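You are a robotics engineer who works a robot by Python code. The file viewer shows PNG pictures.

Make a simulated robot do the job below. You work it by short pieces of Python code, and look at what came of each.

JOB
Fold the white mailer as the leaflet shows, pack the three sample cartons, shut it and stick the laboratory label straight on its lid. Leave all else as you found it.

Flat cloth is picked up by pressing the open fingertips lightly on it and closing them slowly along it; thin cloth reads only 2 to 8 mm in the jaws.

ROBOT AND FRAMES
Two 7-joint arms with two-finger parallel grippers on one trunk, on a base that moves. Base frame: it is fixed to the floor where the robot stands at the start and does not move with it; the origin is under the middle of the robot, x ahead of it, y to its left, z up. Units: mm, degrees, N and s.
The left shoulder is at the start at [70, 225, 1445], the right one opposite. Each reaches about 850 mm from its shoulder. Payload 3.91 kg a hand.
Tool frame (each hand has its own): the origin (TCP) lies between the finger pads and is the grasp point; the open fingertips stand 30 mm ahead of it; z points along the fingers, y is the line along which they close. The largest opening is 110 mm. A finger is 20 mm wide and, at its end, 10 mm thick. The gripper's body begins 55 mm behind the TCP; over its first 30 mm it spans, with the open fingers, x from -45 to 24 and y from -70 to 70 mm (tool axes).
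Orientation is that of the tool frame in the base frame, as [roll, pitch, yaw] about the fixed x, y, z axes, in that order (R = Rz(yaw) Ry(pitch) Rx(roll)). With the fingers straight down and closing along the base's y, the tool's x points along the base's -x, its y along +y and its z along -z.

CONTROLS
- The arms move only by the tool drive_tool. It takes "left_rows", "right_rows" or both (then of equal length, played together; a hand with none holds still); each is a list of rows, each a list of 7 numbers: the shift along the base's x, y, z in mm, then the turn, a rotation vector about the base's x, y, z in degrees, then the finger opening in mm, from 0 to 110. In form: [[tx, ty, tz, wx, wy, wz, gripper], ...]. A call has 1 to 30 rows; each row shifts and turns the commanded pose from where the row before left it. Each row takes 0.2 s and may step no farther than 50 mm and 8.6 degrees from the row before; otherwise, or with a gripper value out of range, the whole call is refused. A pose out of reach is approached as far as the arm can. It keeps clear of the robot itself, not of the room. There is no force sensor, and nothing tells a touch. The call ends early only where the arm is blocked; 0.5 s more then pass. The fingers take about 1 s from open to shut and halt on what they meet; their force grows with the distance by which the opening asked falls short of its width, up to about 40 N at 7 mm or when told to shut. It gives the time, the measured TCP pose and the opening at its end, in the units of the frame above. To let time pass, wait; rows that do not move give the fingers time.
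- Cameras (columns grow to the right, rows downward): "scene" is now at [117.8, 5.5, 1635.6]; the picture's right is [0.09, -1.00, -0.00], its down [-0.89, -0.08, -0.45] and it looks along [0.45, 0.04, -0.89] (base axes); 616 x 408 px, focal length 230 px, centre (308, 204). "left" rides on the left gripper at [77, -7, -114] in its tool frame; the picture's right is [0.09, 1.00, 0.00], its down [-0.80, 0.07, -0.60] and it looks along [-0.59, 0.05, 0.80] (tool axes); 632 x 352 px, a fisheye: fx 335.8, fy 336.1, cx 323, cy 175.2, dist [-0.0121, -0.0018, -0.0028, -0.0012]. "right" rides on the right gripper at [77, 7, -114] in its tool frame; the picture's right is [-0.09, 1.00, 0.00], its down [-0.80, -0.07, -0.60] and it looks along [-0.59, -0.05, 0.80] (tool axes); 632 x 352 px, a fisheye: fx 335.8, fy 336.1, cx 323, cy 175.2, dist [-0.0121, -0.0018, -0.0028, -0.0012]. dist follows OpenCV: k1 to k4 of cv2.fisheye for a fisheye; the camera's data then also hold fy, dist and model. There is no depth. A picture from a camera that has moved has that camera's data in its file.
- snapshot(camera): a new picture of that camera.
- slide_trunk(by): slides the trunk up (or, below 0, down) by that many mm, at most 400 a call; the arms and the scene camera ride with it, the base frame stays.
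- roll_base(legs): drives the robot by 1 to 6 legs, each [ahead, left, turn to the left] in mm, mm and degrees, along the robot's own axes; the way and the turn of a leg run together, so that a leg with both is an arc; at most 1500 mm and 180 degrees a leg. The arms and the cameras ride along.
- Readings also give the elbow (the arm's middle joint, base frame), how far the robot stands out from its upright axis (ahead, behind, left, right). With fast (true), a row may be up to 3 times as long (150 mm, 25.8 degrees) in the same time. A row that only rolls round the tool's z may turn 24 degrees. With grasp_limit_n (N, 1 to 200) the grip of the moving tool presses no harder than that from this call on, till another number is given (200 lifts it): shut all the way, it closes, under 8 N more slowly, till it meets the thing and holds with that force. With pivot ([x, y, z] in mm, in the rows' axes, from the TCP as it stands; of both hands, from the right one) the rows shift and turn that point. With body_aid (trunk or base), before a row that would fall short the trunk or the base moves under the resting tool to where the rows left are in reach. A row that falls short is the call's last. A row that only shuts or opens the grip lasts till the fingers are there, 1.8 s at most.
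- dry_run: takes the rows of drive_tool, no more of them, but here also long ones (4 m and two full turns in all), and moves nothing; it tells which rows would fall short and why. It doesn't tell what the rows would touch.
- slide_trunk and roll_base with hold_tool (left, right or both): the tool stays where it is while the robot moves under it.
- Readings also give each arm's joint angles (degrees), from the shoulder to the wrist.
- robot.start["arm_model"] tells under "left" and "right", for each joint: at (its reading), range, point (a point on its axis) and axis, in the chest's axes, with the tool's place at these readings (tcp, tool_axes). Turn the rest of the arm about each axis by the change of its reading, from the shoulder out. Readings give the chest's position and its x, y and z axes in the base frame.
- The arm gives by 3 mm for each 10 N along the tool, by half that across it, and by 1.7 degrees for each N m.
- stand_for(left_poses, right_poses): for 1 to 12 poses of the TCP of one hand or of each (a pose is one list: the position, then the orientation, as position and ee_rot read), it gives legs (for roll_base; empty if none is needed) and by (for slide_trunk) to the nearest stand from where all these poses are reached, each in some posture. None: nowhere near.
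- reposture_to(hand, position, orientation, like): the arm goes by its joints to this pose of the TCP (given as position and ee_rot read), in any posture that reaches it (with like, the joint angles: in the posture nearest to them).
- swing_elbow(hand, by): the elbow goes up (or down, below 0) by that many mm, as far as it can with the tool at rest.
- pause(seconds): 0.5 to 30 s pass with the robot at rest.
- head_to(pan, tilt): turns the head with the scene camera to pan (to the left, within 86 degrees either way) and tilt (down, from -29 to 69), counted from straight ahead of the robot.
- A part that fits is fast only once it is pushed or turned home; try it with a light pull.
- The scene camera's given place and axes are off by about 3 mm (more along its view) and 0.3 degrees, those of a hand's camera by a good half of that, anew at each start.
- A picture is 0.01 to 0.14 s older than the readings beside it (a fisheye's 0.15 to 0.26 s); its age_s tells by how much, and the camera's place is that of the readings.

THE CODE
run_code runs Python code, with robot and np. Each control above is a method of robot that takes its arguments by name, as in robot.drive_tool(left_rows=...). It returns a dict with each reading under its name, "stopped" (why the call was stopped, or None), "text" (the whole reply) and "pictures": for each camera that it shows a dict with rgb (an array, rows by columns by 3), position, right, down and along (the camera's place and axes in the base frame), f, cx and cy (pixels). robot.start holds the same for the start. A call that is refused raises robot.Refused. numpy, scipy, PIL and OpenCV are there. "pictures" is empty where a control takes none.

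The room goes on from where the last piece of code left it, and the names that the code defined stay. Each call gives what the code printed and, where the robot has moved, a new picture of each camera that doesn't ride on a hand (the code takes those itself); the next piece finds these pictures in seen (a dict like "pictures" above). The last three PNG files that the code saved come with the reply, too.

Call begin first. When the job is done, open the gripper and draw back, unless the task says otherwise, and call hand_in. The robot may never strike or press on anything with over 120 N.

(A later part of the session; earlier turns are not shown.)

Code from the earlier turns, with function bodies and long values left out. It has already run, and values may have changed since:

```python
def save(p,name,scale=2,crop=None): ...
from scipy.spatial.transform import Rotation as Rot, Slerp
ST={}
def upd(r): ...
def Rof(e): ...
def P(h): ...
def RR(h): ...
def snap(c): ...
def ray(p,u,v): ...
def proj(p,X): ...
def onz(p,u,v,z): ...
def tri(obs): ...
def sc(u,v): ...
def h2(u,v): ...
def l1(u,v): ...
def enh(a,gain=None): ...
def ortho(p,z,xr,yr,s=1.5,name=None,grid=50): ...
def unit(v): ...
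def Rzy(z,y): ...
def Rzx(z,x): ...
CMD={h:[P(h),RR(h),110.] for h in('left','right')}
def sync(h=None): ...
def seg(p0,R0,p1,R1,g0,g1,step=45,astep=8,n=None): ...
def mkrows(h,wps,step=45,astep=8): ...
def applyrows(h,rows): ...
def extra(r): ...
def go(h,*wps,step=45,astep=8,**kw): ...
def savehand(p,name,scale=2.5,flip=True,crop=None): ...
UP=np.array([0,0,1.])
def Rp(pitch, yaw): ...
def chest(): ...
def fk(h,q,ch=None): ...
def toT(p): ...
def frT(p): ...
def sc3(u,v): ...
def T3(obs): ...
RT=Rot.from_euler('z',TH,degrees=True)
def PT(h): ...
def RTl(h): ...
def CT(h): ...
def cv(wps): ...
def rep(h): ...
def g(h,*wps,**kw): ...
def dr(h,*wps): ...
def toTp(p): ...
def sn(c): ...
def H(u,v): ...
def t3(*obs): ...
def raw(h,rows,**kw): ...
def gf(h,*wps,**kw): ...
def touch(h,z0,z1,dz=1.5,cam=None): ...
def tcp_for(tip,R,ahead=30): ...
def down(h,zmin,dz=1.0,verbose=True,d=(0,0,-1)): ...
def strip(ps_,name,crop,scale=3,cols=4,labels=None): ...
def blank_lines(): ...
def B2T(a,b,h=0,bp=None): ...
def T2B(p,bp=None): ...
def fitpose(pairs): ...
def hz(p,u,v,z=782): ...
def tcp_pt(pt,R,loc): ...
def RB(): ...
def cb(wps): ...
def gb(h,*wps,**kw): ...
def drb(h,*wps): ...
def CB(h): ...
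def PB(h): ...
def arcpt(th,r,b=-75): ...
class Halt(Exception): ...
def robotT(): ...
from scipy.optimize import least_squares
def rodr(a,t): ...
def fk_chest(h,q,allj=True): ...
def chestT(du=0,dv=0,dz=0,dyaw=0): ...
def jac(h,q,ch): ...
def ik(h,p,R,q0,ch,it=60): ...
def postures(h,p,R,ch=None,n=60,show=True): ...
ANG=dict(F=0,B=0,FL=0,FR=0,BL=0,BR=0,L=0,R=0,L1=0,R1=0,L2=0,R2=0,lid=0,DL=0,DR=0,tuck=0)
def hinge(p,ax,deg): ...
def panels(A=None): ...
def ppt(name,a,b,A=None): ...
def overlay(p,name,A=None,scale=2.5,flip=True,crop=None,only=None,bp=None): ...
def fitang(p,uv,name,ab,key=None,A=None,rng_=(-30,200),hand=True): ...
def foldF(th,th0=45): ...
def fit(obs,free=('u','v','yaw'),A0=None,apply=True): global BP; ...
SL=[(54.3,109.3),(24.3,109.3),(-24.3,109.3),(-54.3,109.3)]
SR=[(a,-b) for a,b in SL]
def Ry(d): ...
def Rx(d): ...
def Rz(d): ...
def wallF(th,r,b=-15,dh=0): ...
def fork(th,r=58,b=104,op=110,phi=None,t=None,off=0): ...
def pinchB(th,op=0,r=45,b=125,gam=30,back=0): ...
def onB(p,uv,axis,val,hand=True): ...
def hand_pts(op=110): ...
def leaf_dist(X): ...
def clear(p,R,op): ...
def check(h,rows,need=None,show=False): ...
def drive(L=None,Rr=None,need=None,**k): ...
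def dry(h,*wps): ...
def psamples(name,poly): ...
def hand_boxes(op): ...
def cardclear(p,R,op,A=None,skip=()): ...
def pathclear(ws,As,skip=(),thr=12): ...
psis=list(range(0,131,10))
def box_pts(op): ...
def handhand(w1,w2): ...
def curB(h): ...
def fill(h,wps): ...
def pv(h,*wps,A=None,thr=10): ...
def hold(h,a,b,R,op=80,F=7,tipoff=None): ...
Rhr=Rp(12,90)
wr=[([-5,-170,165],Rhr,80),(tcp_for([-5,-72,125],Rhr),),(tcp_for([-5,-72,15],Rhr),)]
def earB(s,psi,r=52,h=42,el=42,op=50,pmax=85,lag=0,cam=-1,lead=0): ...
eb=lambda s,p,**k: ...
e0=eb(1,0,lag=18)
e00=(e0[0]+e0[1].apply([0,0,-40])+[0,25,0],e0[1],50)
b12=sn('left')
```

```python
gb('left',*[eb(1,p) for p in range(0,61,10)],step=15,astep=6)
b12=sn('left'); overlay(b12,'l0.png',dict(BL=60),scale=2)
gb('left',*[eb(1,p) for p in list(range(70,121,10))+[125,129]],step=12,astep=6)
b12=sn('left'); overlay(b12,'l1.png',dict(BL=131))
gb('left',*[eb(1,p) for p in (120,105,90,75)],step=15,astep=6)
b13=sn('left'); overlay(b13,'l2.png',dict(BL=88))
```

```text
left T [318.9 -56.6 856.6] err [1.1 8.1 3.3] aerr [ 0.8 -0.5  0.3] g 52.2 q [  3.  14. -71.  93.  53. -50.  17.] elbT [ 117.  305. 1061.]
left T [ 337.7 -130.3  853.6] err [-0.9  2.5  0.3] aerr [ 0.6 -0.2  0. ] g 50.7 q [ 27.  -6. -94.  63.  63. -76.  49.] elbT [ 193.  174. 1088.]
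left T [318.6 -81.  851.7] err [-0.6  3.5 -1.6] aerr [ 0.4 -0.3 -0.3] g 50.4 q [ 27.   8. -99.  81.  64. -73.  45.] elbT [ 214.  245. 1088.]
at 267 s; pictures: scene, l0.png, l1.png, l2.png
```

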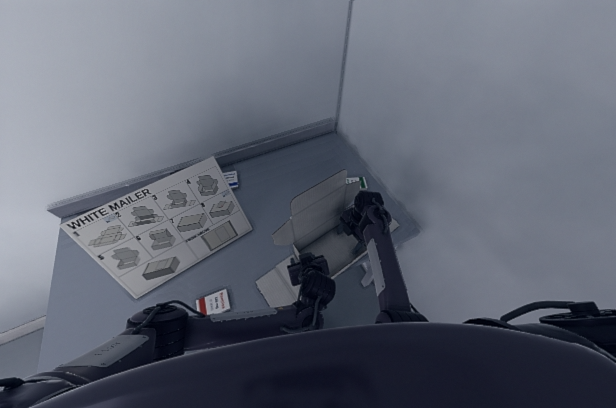

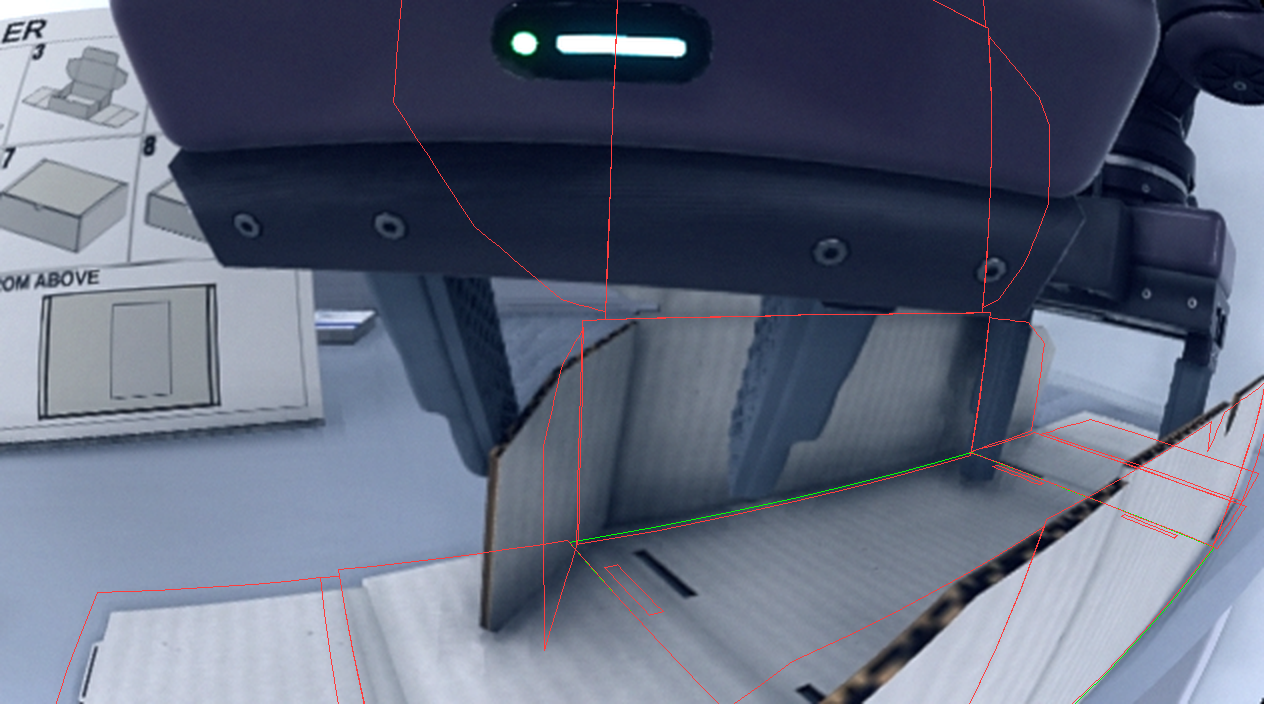

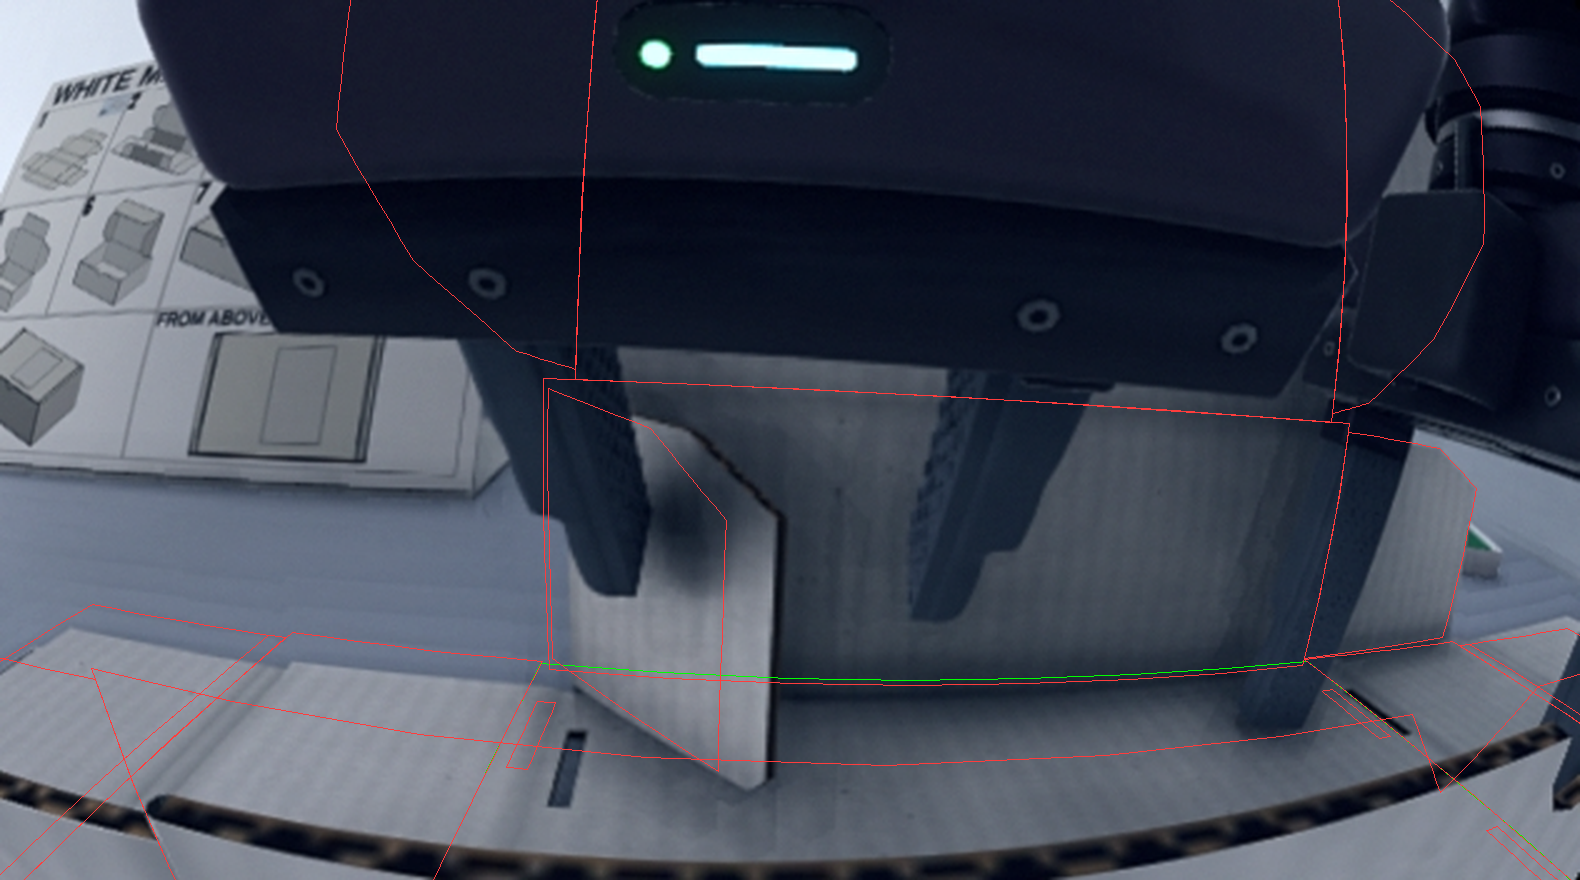

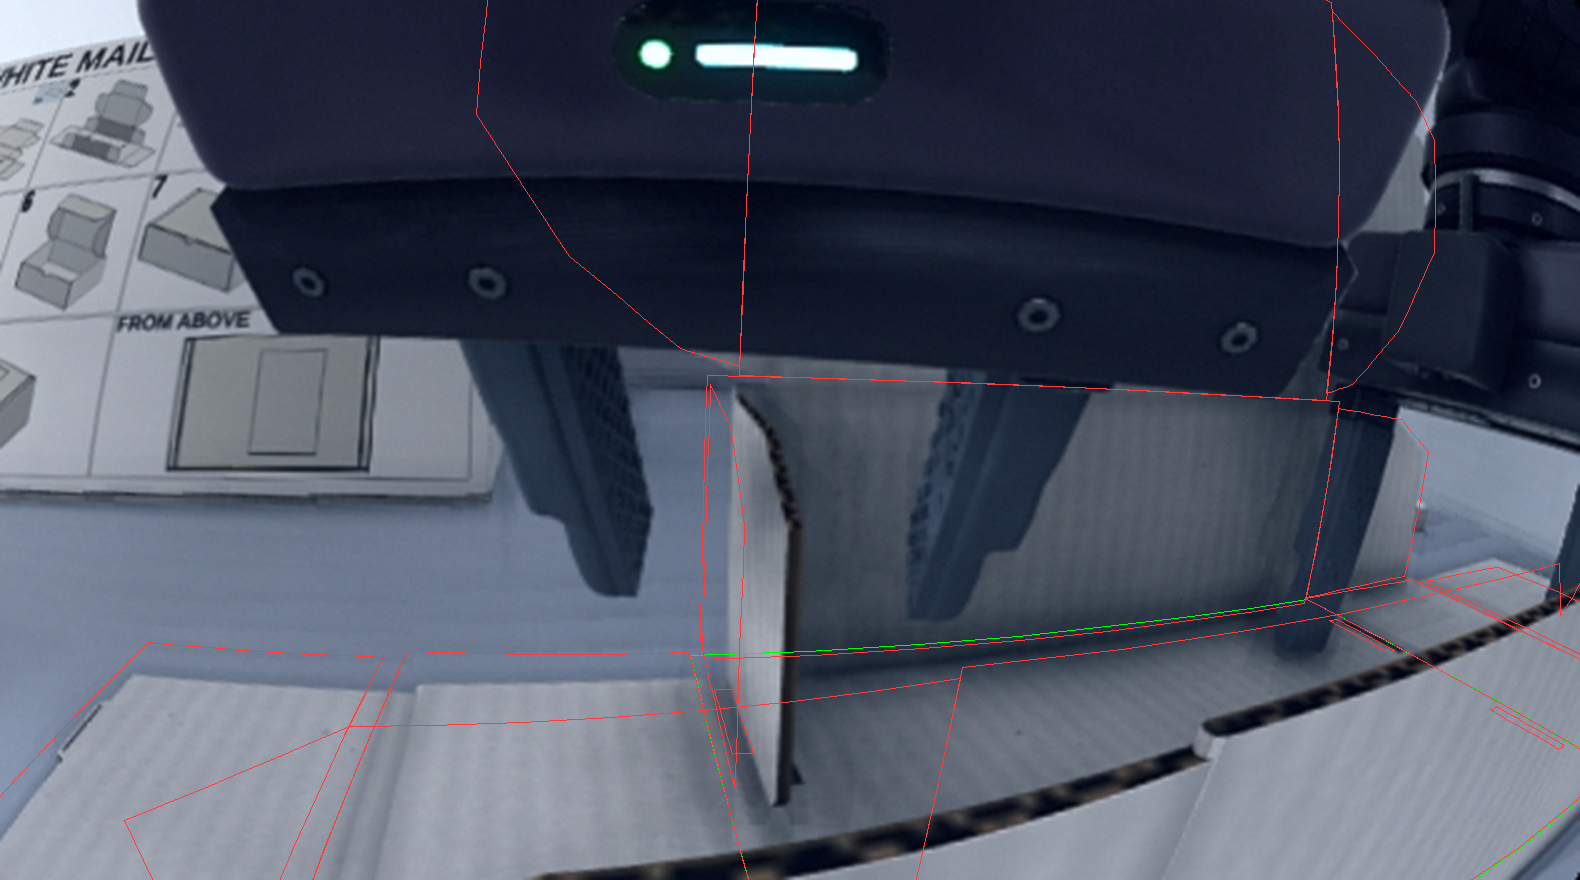

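```python
a13=sn('right')
obs=[(b12,(577,732),'base',SL[0]),(b12,(559,805),'base',SL[1]),(b12,(1350,693),'base',SR[0]),(b12,(1408,734),'base',SR[1]),(b12,(291,662),'L',(76,193.5)),(b12,(70,630),'L2',(70.5,275)),(b13,(418,686),'L',(76,193.5)),(b13,(133,676),'L2',(70.5,275))]
fit(obs)
fit([(b13,(797,526),'BL',(133,183))],free=('BL',),A0=dict(BL=90))
fit([(b12,(781,517),'BL',(133,183))],free=('BL',),A0=dict(BL=130),apply=False)
fit([(b13,(1215,725),'F',(-150,113))],free=('F',))
overlay(b13,'l.png'); overlay(a13,'r.png')
```

```text
{'u': 330.3, 'v': -204.9, 'yaw': 11.4} res mm [1.  1.2 1.3 0.8 1.2 0.9 1.9 1.7]
{'BL': 83.6} res mm [3.7]
{'BL': 130.9} res mm [4.]
{'F': 85.9} res mm [1.2]
at 267 s; pictures: l.png, r.png
```

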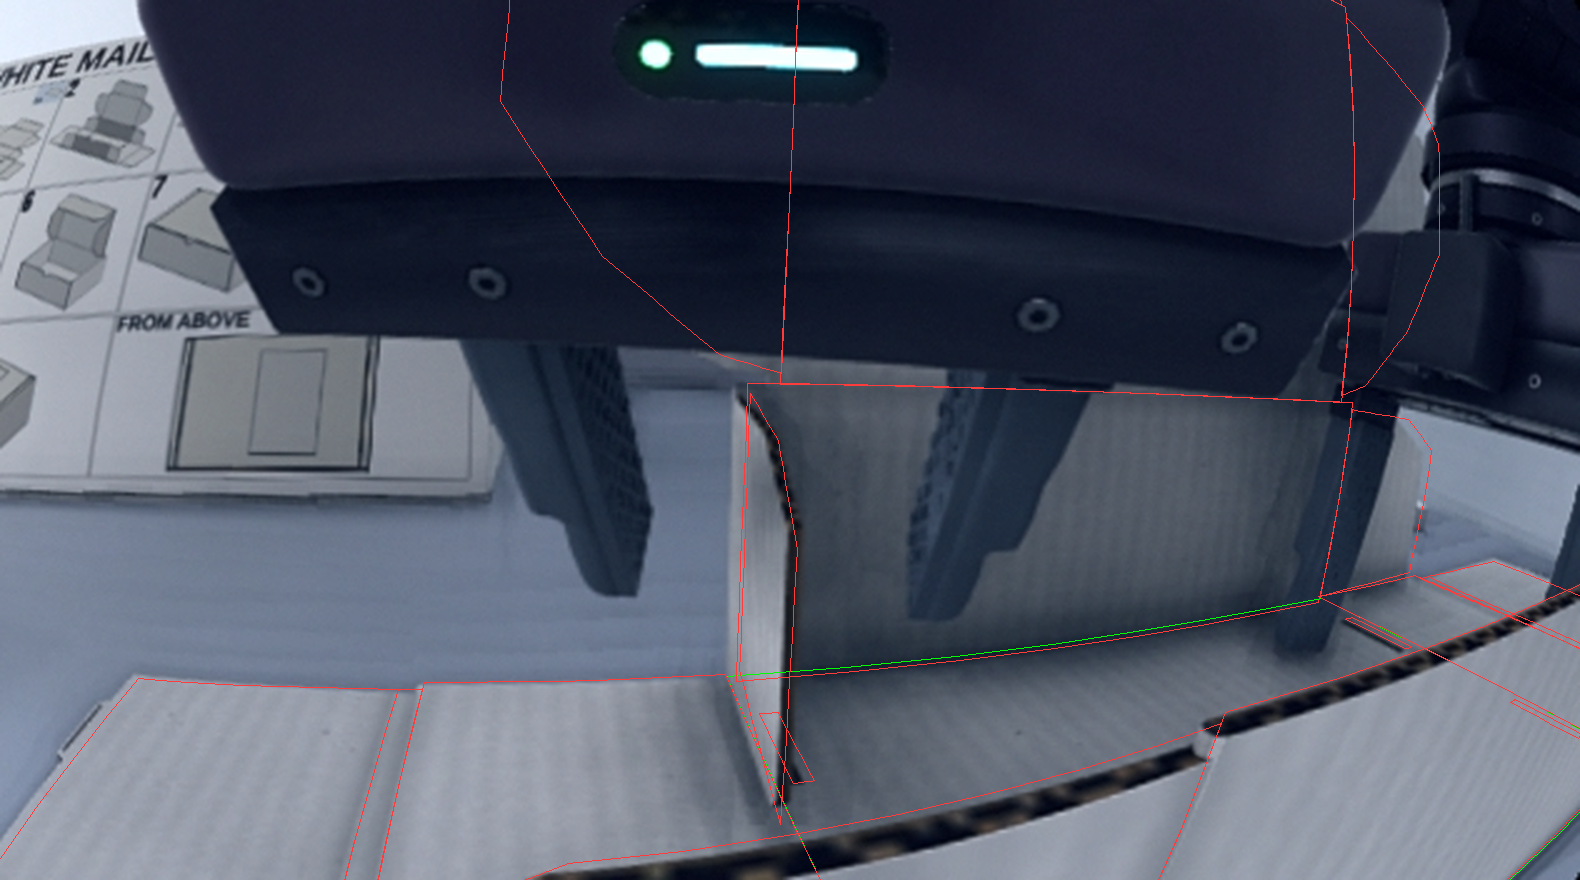

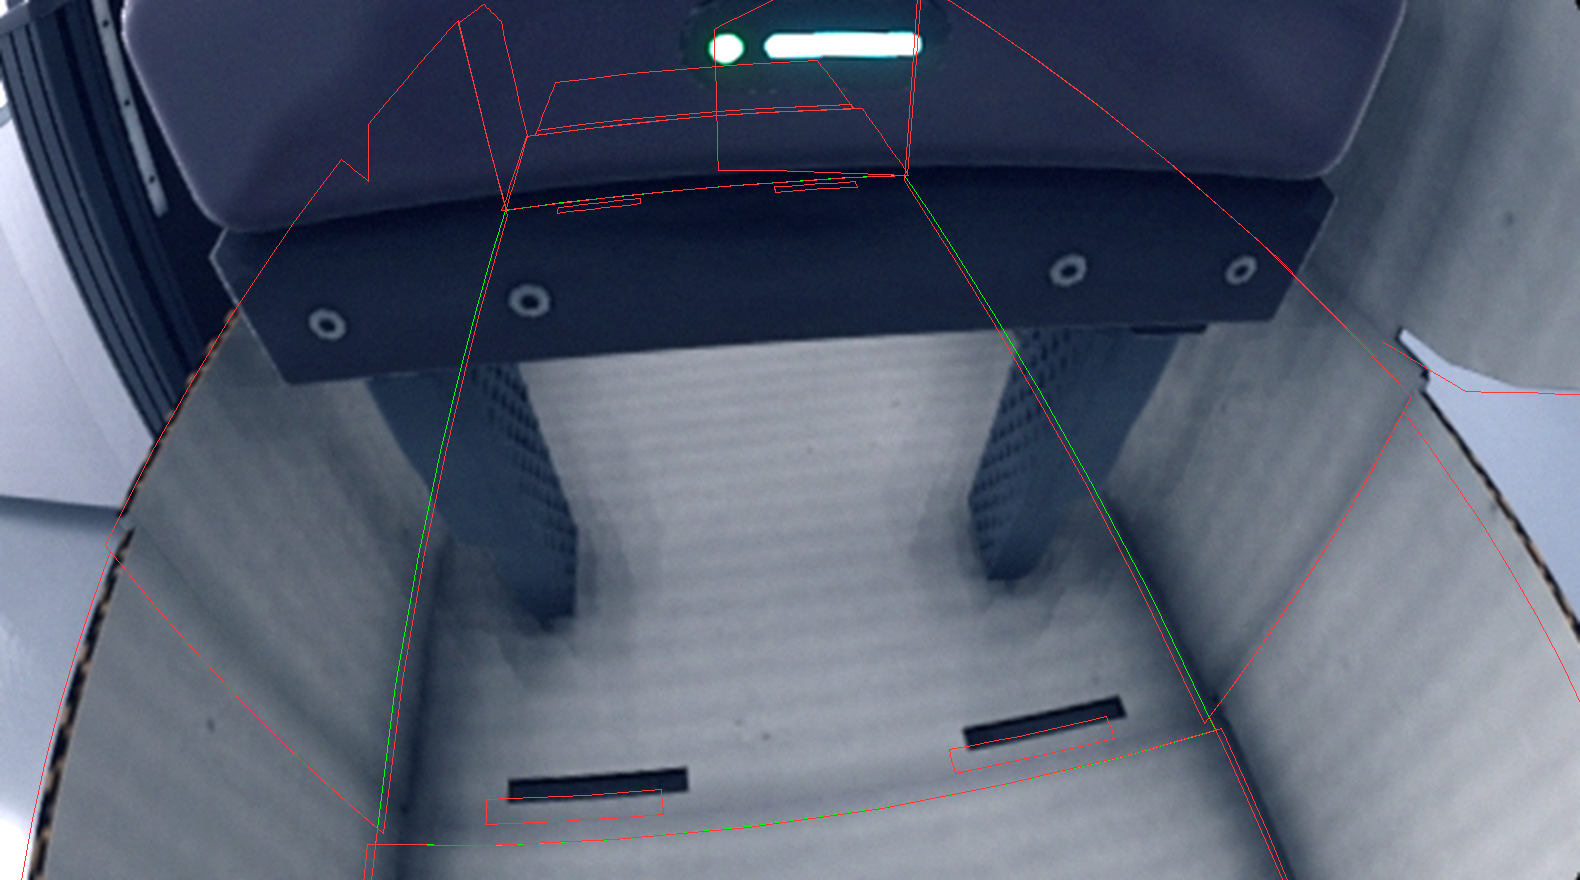

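```python
def toolcam(p,h):
    R=RTl(h); q=dict(p); q['position']=R.inv().apply(p['position']-PT(h))
    for k in('right','down','along'): q[k]=R.inv().apply(p[k])
    return q
for h,pp_,meas in(('left',b13,[(493,580),(514,499),(1059,626),(1051,541)]),('right',a13,[(498,618),(505,532),(1058,571),(1037,495)])):
    q=toolcam(pp_,h); print(h,q['position'],np.round(q['along'],3).tolist())
    for X,m in zip([(10,55,30),(-10,55,30),(10,-55,30),(-10,-55,30)],meas):
        uv=proj(q,X); print(X,((np.array([631,351])-uv)+0.3)*2.5,m)
```

```text
left [  75.9   -8.2 -113.9] [-0.592, 0.057, 0.804]
(10, 55, 30) [486.6 582.7] (493, 580)
(-10, 55, 30) [510.8 498.5] (514, 499)
(10, -55, 30) [1047.8  628.2] (1059, 626)
(-10, -55, 30) [1040.7  538.6] (1051, 541)
right [  77.6    4.9 -115.1] [-0.593, -0.052, 0.803]
(10, 55, 30) [483.7 624.7] (498, 618)
(-10, 55, 30) [491.6 536.6] (505, 532)
(10, -55, 30) [1040.   581.1] (1058, 571)
(-10, -55, 30) [1016.7  497.4] (1037, 495)
at 267 s; pictures: none, as the robot has not moved
```

```python
COFF={}
for h,pp_,meas in(('left',b13,[(493,580),(514,499),(1059,626),(1051,541)]),('right',a13,[(498,618),(505,532),(1058,571),(1037,495)])):
    q=toolcam(pp_,h)
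    def res(x):
        q2=dict(q); q2['position']=q['position']+x
        return np.r_[np.concatenate([((np.array([631,351])-proj(q2,X))+0.3)*2.5-m for X,m in zip([(10,55,30),(-10,55,30),(10,-55,30),(-10,-55,30)],meas)]),x*1.0]
    s=least_squares(res,np.zeros(3)); COFF[h]=s.x; print(h,s.x,q['position']+s.x,s.fun)
def fixcam(p,h):
    p=dict(p); p['position']=p['position']+RTl(h).apply(COFF[h]); return p
def sn(c):
    p=toTp(snap(c))
    return fixcam(p,c) if c in COFF else p
a13=sn('right'); b13=sn('left')
obs=[(b13,(418,686),'L',(76,193.5)),(b13,(133,676),'L2',(70.5,275)),(b13,(1345,619),'base',SR[0]),(a13,(509,792),'base',SR[3]),(a13,(688,779),'base',SR[2]),(a13,(966,739),'base',SR[1]),(a13,(1123,706),'base',SR[0])]
fit(obs)
fit([(b13,(797,526),'BL',(133,183))],free=('BL',))
overlay(b13,'l.png')
```

```text
left [-0.5  1.7  1.3] [  75.5   -6.5 -112.6] [-1.1  2.7  2.1 -1.3 -0.8  1.8 -0.5 -3.3 -0.5  1.7  1.3]
right [0.1 3.6 1.8] [  77.7    8.4 -113.2] [ 0.4  1.8  0.6 -1.2  0.7  3.4 -2.6 -4.1  0.1  3.6  1.8]
{'u': 330.3, 'v': -201.6, 'yaw': 11.3} res mm [1.4 0.7 1.5 0.4 0.6 1.1 0.9]
{'BL': 85.0} res mm [3.4]
at 267 s; pictures: l.png
```

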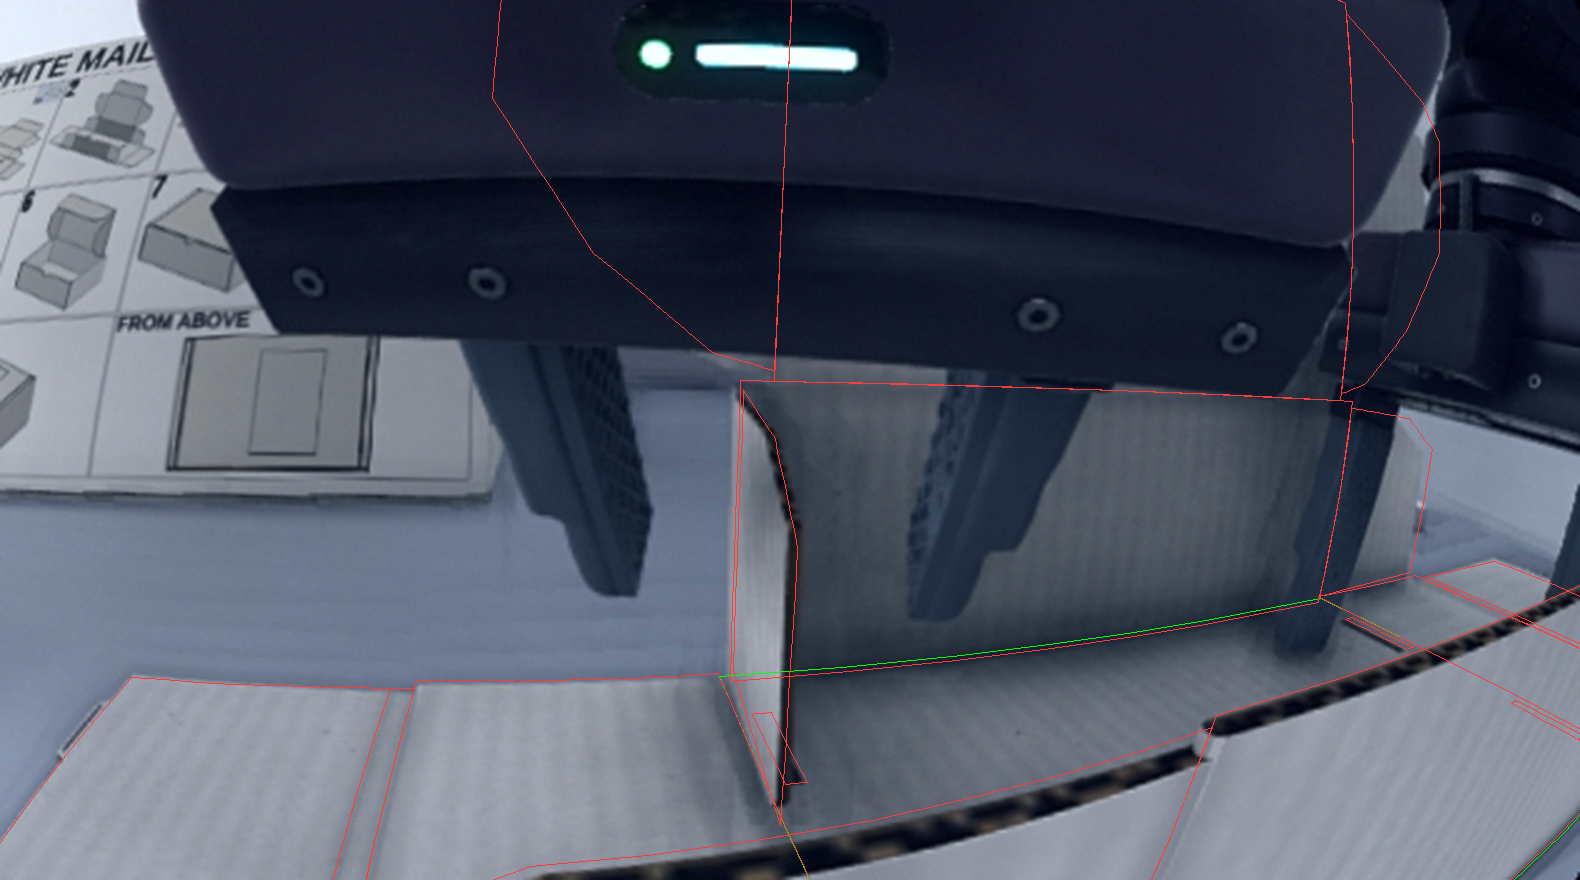

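```python
ANG['B']=87
def earF(s,psi,r=48,h=14,lag=0,R=None):
    R=R or Rp(0,0); p=np.radians(psi); d=np.array([np.sin(p),s*np.cos(p),0]); n=np.array([-np.cos(p),s*np.sin(p),0])
    sup=10*abs(R.apply([1,0,0])@n)+14*abs(R.apply([0,1,0])@n)
    return (tcp_for(np.array([-77,s*113,h])+d*r+n*(sup+1.3+lag),R),R,0)
cur=curB('left'); up=(cur[0]+cur[1].apply([0,0,-30])+[0,0,55],)
f0=earF(1,0,lag=15); f00=(f0[0]+[0,0,95],f0[1],0)
pv('left',up,f00,f0)
ws=[earF(1,p) for p in psis]; pathclear(ws,[dict(FL=p) for p in psis]); print([round(handhand(w,curB('right'))) for w in ws])
drb('left',up,f00,f0,*[earF(1,p) for p in (30,60,90,133)])
```

```text
{}
hand-hand 101
left {'wall': 439, 'back': 595, 'leaf': 231, 'table': 103, 'tips': 83}
every row is in reach 
{('f+', 'FL'): (-3, 0), ('f-', 'FL'): (-3, 0)}
[129, 129, 129, 127, 125, 122, 117, 110, 102, 92, 85, 77, 69, 60]
left {'wall': 402, 'back': 591, 'leaf': 231, 'table': 103, 'tips': 18}
every row is in reach
at 267 s; pictures: scene
```

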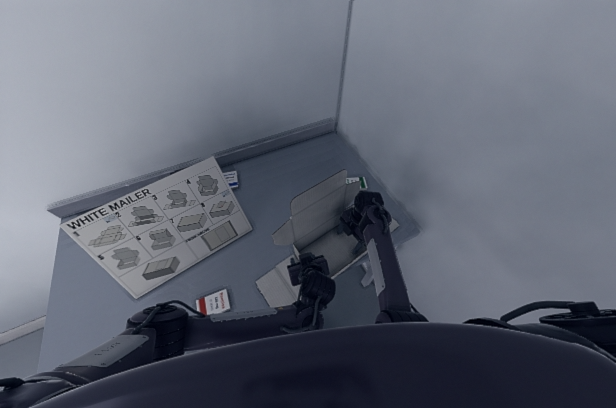

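```python
gb('left',up,step=25,quiet=True); gb('left',f00); gb('left',f0,step=25)
gb('left',*[earF(1,p) for p in range(0,61,10)],step=15)
b12=sn('left'); overlay(b12,'l0.png',dict(FL=60),scale=2)
gb('left',*[earF(1,p) for p in list(range(70,121,10))+[127,133]],step=12)
b12=sn('left'); overlay(b12,'l1.png',dict(FL=133))
gb('left',*[earF(1,p) for p in (120,105,90,75,65)],step=15)
b13=sn('left'); overlay(b13,'l2.png',dict(FL=88))
```

```text
left T [196.6 -61.3 923.9] err [-0.8  2.7  1.9] aerr [ 0.5  0.2 -0.3] g 0.0 q [  16.    9.  -79.  104.   64. -109.   44.] elbT [ 169.  261. 1070.]
left T [197.4 -61.1 830. ] err [0.  2.9 3. ] aerr [ 0.5  0.2 -0.4] g 0.0 q [ -3.  -1. -61.  88.  60. -86.  29.] elbT [  67.  238. 1058.]
left T [256.  -56.8 826.7] err [-0.5  3.5 -0.3] aerr [ 0.6  0.3 -0.4] g 0.0 q [ -1.  -4. -51.  85.  54. -86.  25.] elbT [  78.  222. 1059.]
left T [ 281.7 -114.9  827.5] err [-1.4  0.5  0.5] aerr [ 0.5  0.1 -0.2] g 0.0 q [  6.  -8. -47.  76.  16. -86.  59.] elbT [ 107.  193. 1069.]
left T [259.7 -61.  826.8] err [-0.8  1.8 -0.2] aerr [ 0.6  0.1 -0.3] g 0.0 q [ -2.   1. -47.  89.  17. -87.  57.] elbT [  83.  248. 1054.]
at 277 s; pictures: scene, l0.png, l1.png, l2.png
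```

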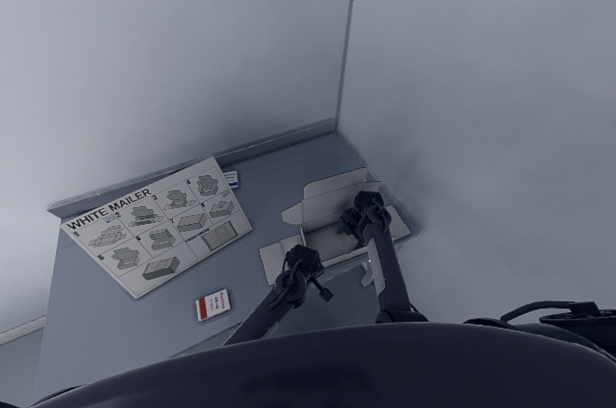

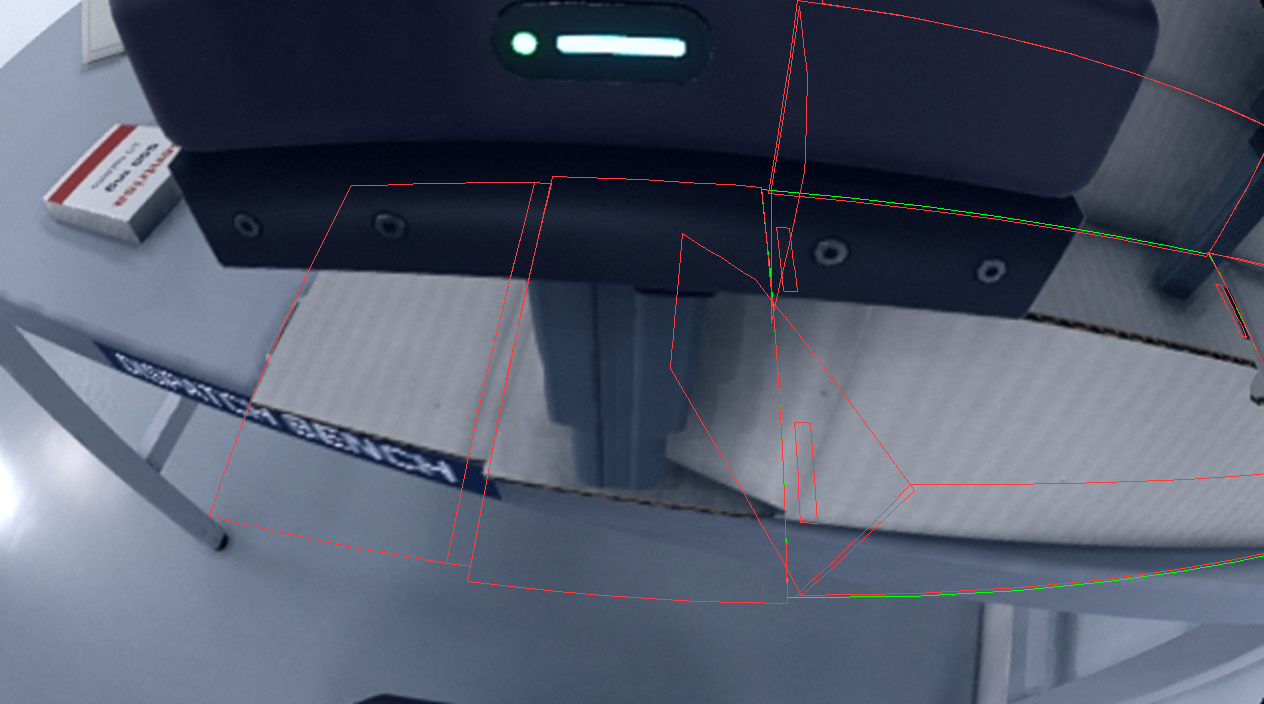

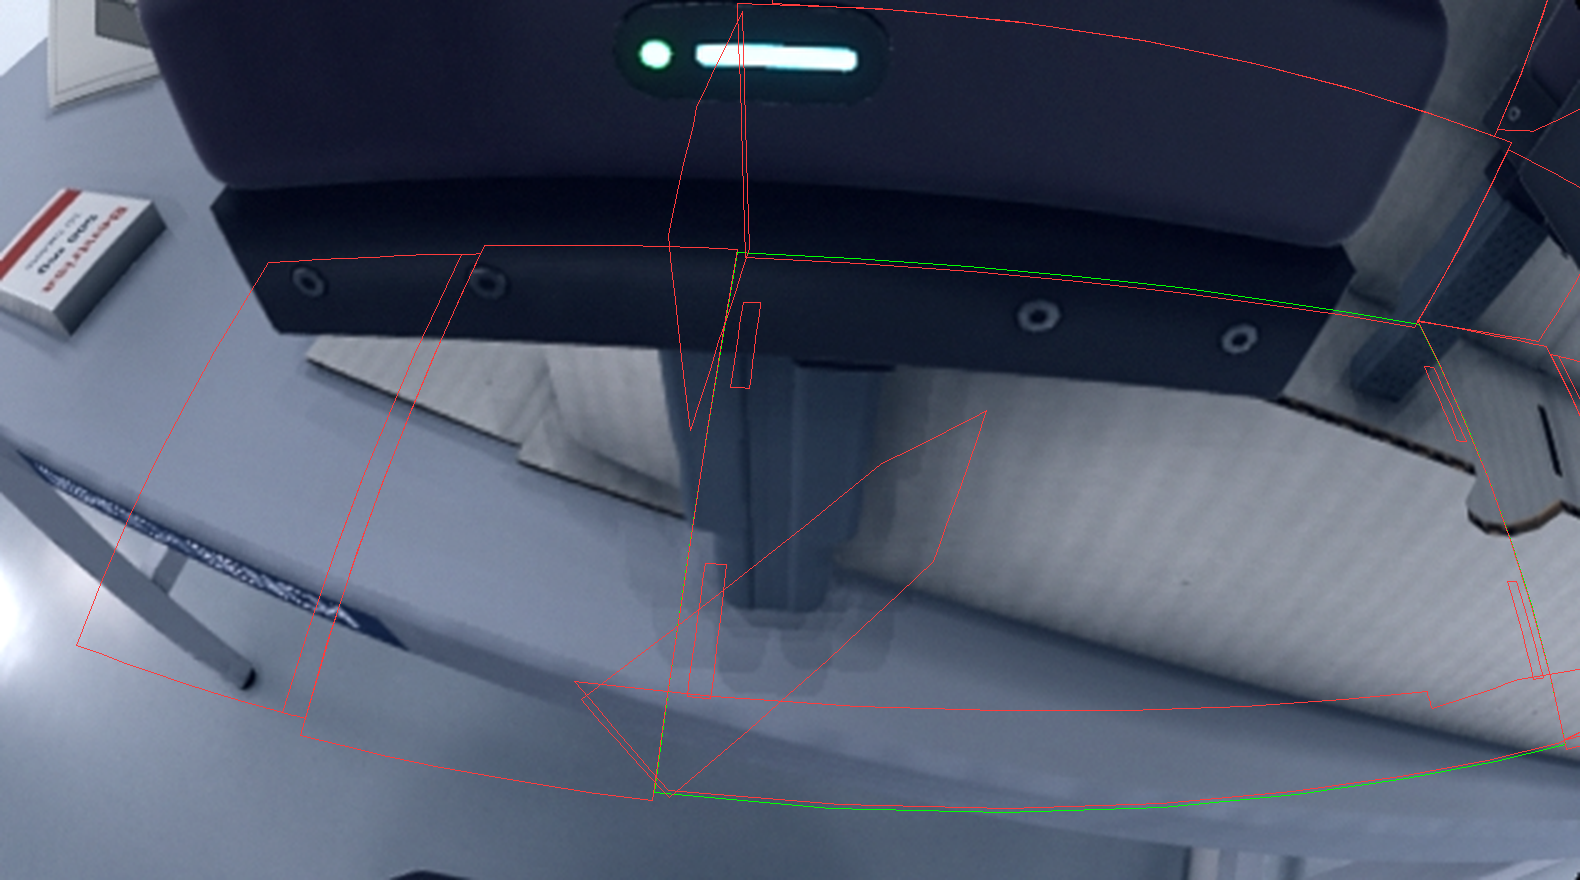

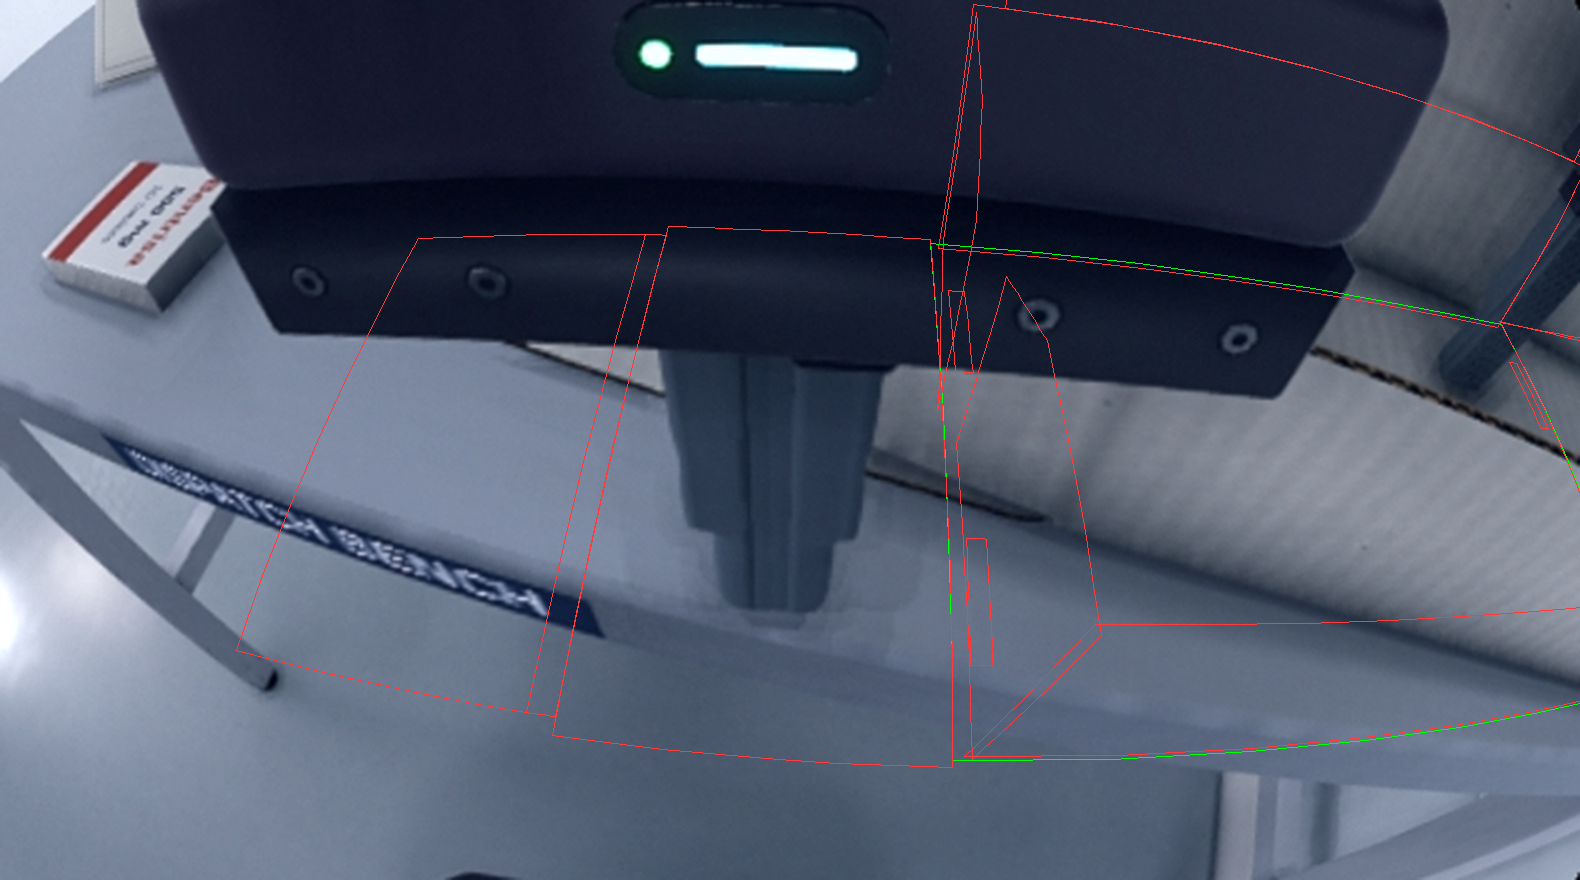

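```python
rep('right'); print(ST['chest position'],ST['chest axes'])
a13=sn('right'); savehand(a13,'r.png')
p=CT('right')
for dz in range(1,11):
    g('right',(p+[0,0,dz],),quiet=True); print(round(p[2]+dz,1),PT('right'),ST['right_opening'])
```

```text
right T [ 341.7 -273.2  814. ] err [-0.  -2.9  6.6] aerr [-0.6 -0.1  0.2] g 79.1 q [   9.   -8.   12.   75.   -5.  -89. -121.] elbT [  27. -157. 1065.]
[-61.6, 50.9, 1356.1] [[0.9971, -0.0767, -0.0018], [0.0767, 0.9971, 0.0006], [0.0017, -0.0008, 1.0]]
808.4 [ 341.7 -273.2  814. ] 79.1
809.4 [ 341.4 -272.7  814.2] 79.1
810.4 [ 342.6 -272.4  814.2] 79.2
811.4 [ 342.4 -272.2  814.1] 79.2
812.4 [ 342.  -271.2  814.4] 79.2
813.4 [ 341.9 -271.   814.3] 79.2
814.4 [ 340.4 -270.   814.3] 79.6
815.4 [ 340.5 -270.3  816.7] 79.5
816.4 [ 341.3 -270.1  817.7] 79.5
817.4 [ 341.1 -270.   817.6] 79.5
at 281 s; pictures: scene, r.png
```

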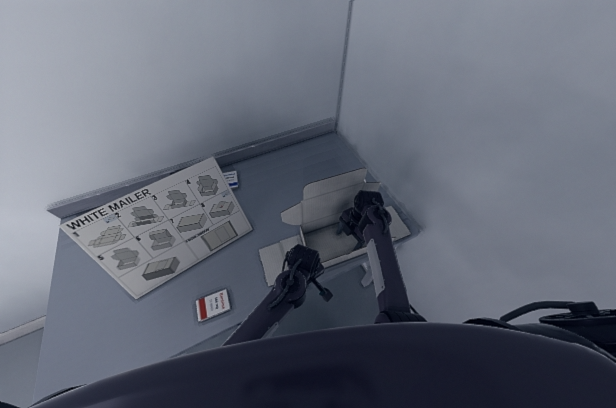

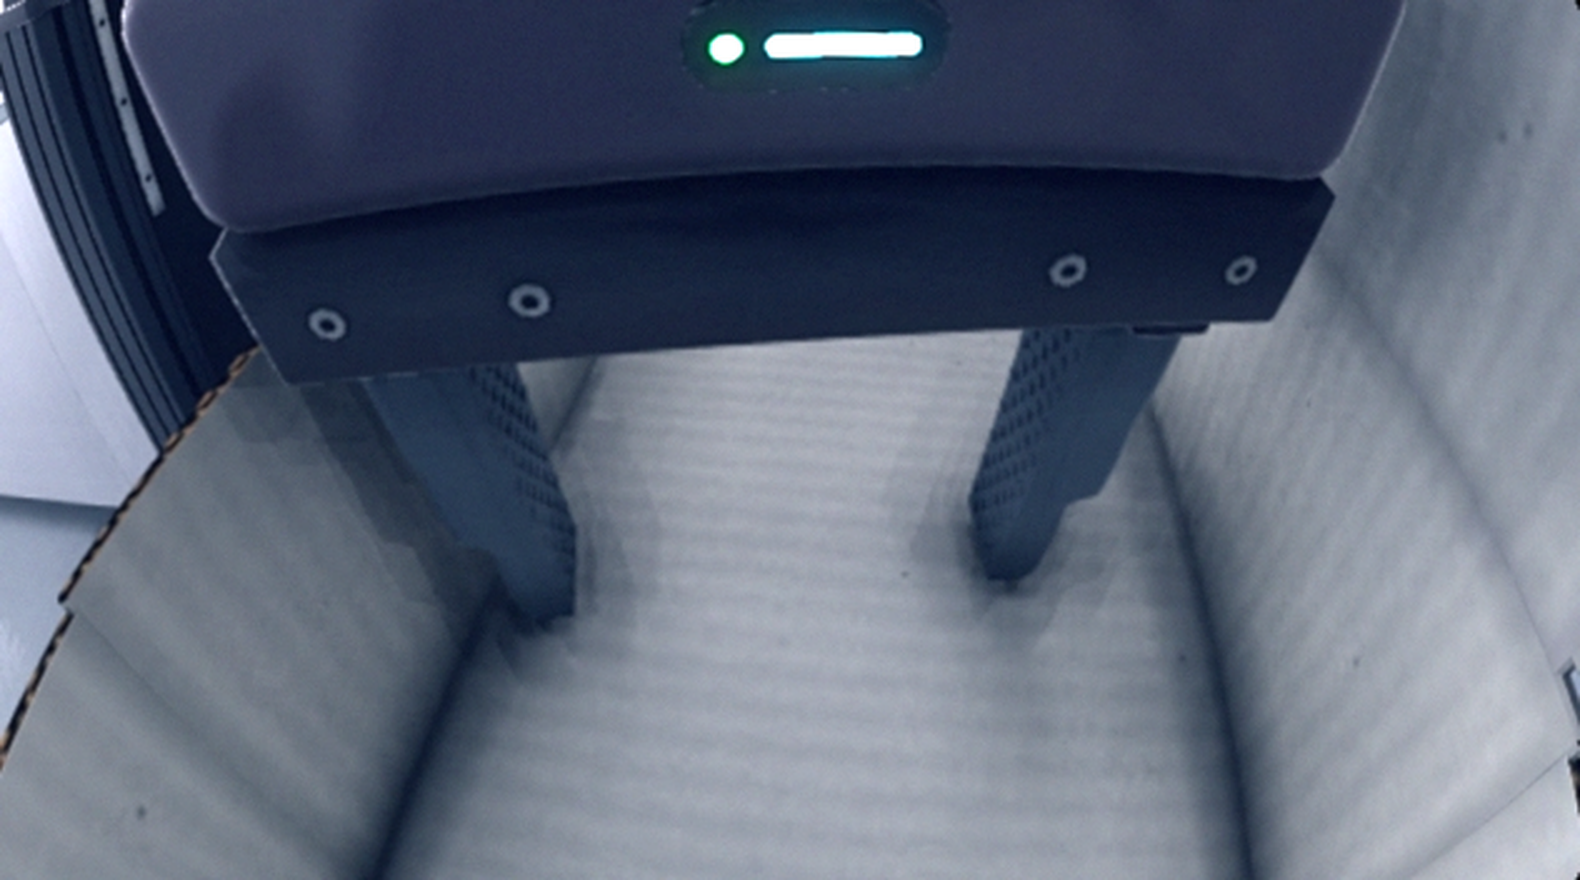

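```python
g('right',(CT('right')+[0,-20,110],),step=25)
g('left',(CT('left')+[-10,0,20],),(CT('left')+[-10,0,110],),step=25,quiet=True)
BP=[355,-205,-4]
gb('left',([-40,150,150],Rp(15,-45),110))
a13=sn('right'); b13=sn('left'); overlay(b13,'l.png'); overlay(a13,'r.png')
```

```text
right T [ 341.1 -289.1  930.7] err [-0.5  1.2  3.3] aerr [0.2 0.2 0.2] g 79.5 q [  10.   -9.   13.   93.   -4. -109. -123.] elbT [  35. -155. 1068.]
left T [325.4 -50.2 934.9] err [-0.2  2.4  1.9] aerr [ 0.2 -0.4 -0.2] g 109.7 q [ -4.   4. -34. 109. -11. -88.  13.] elbT [  78.  273. 1056.]
at 286 s; pictures: scene, l.png, r.png
```

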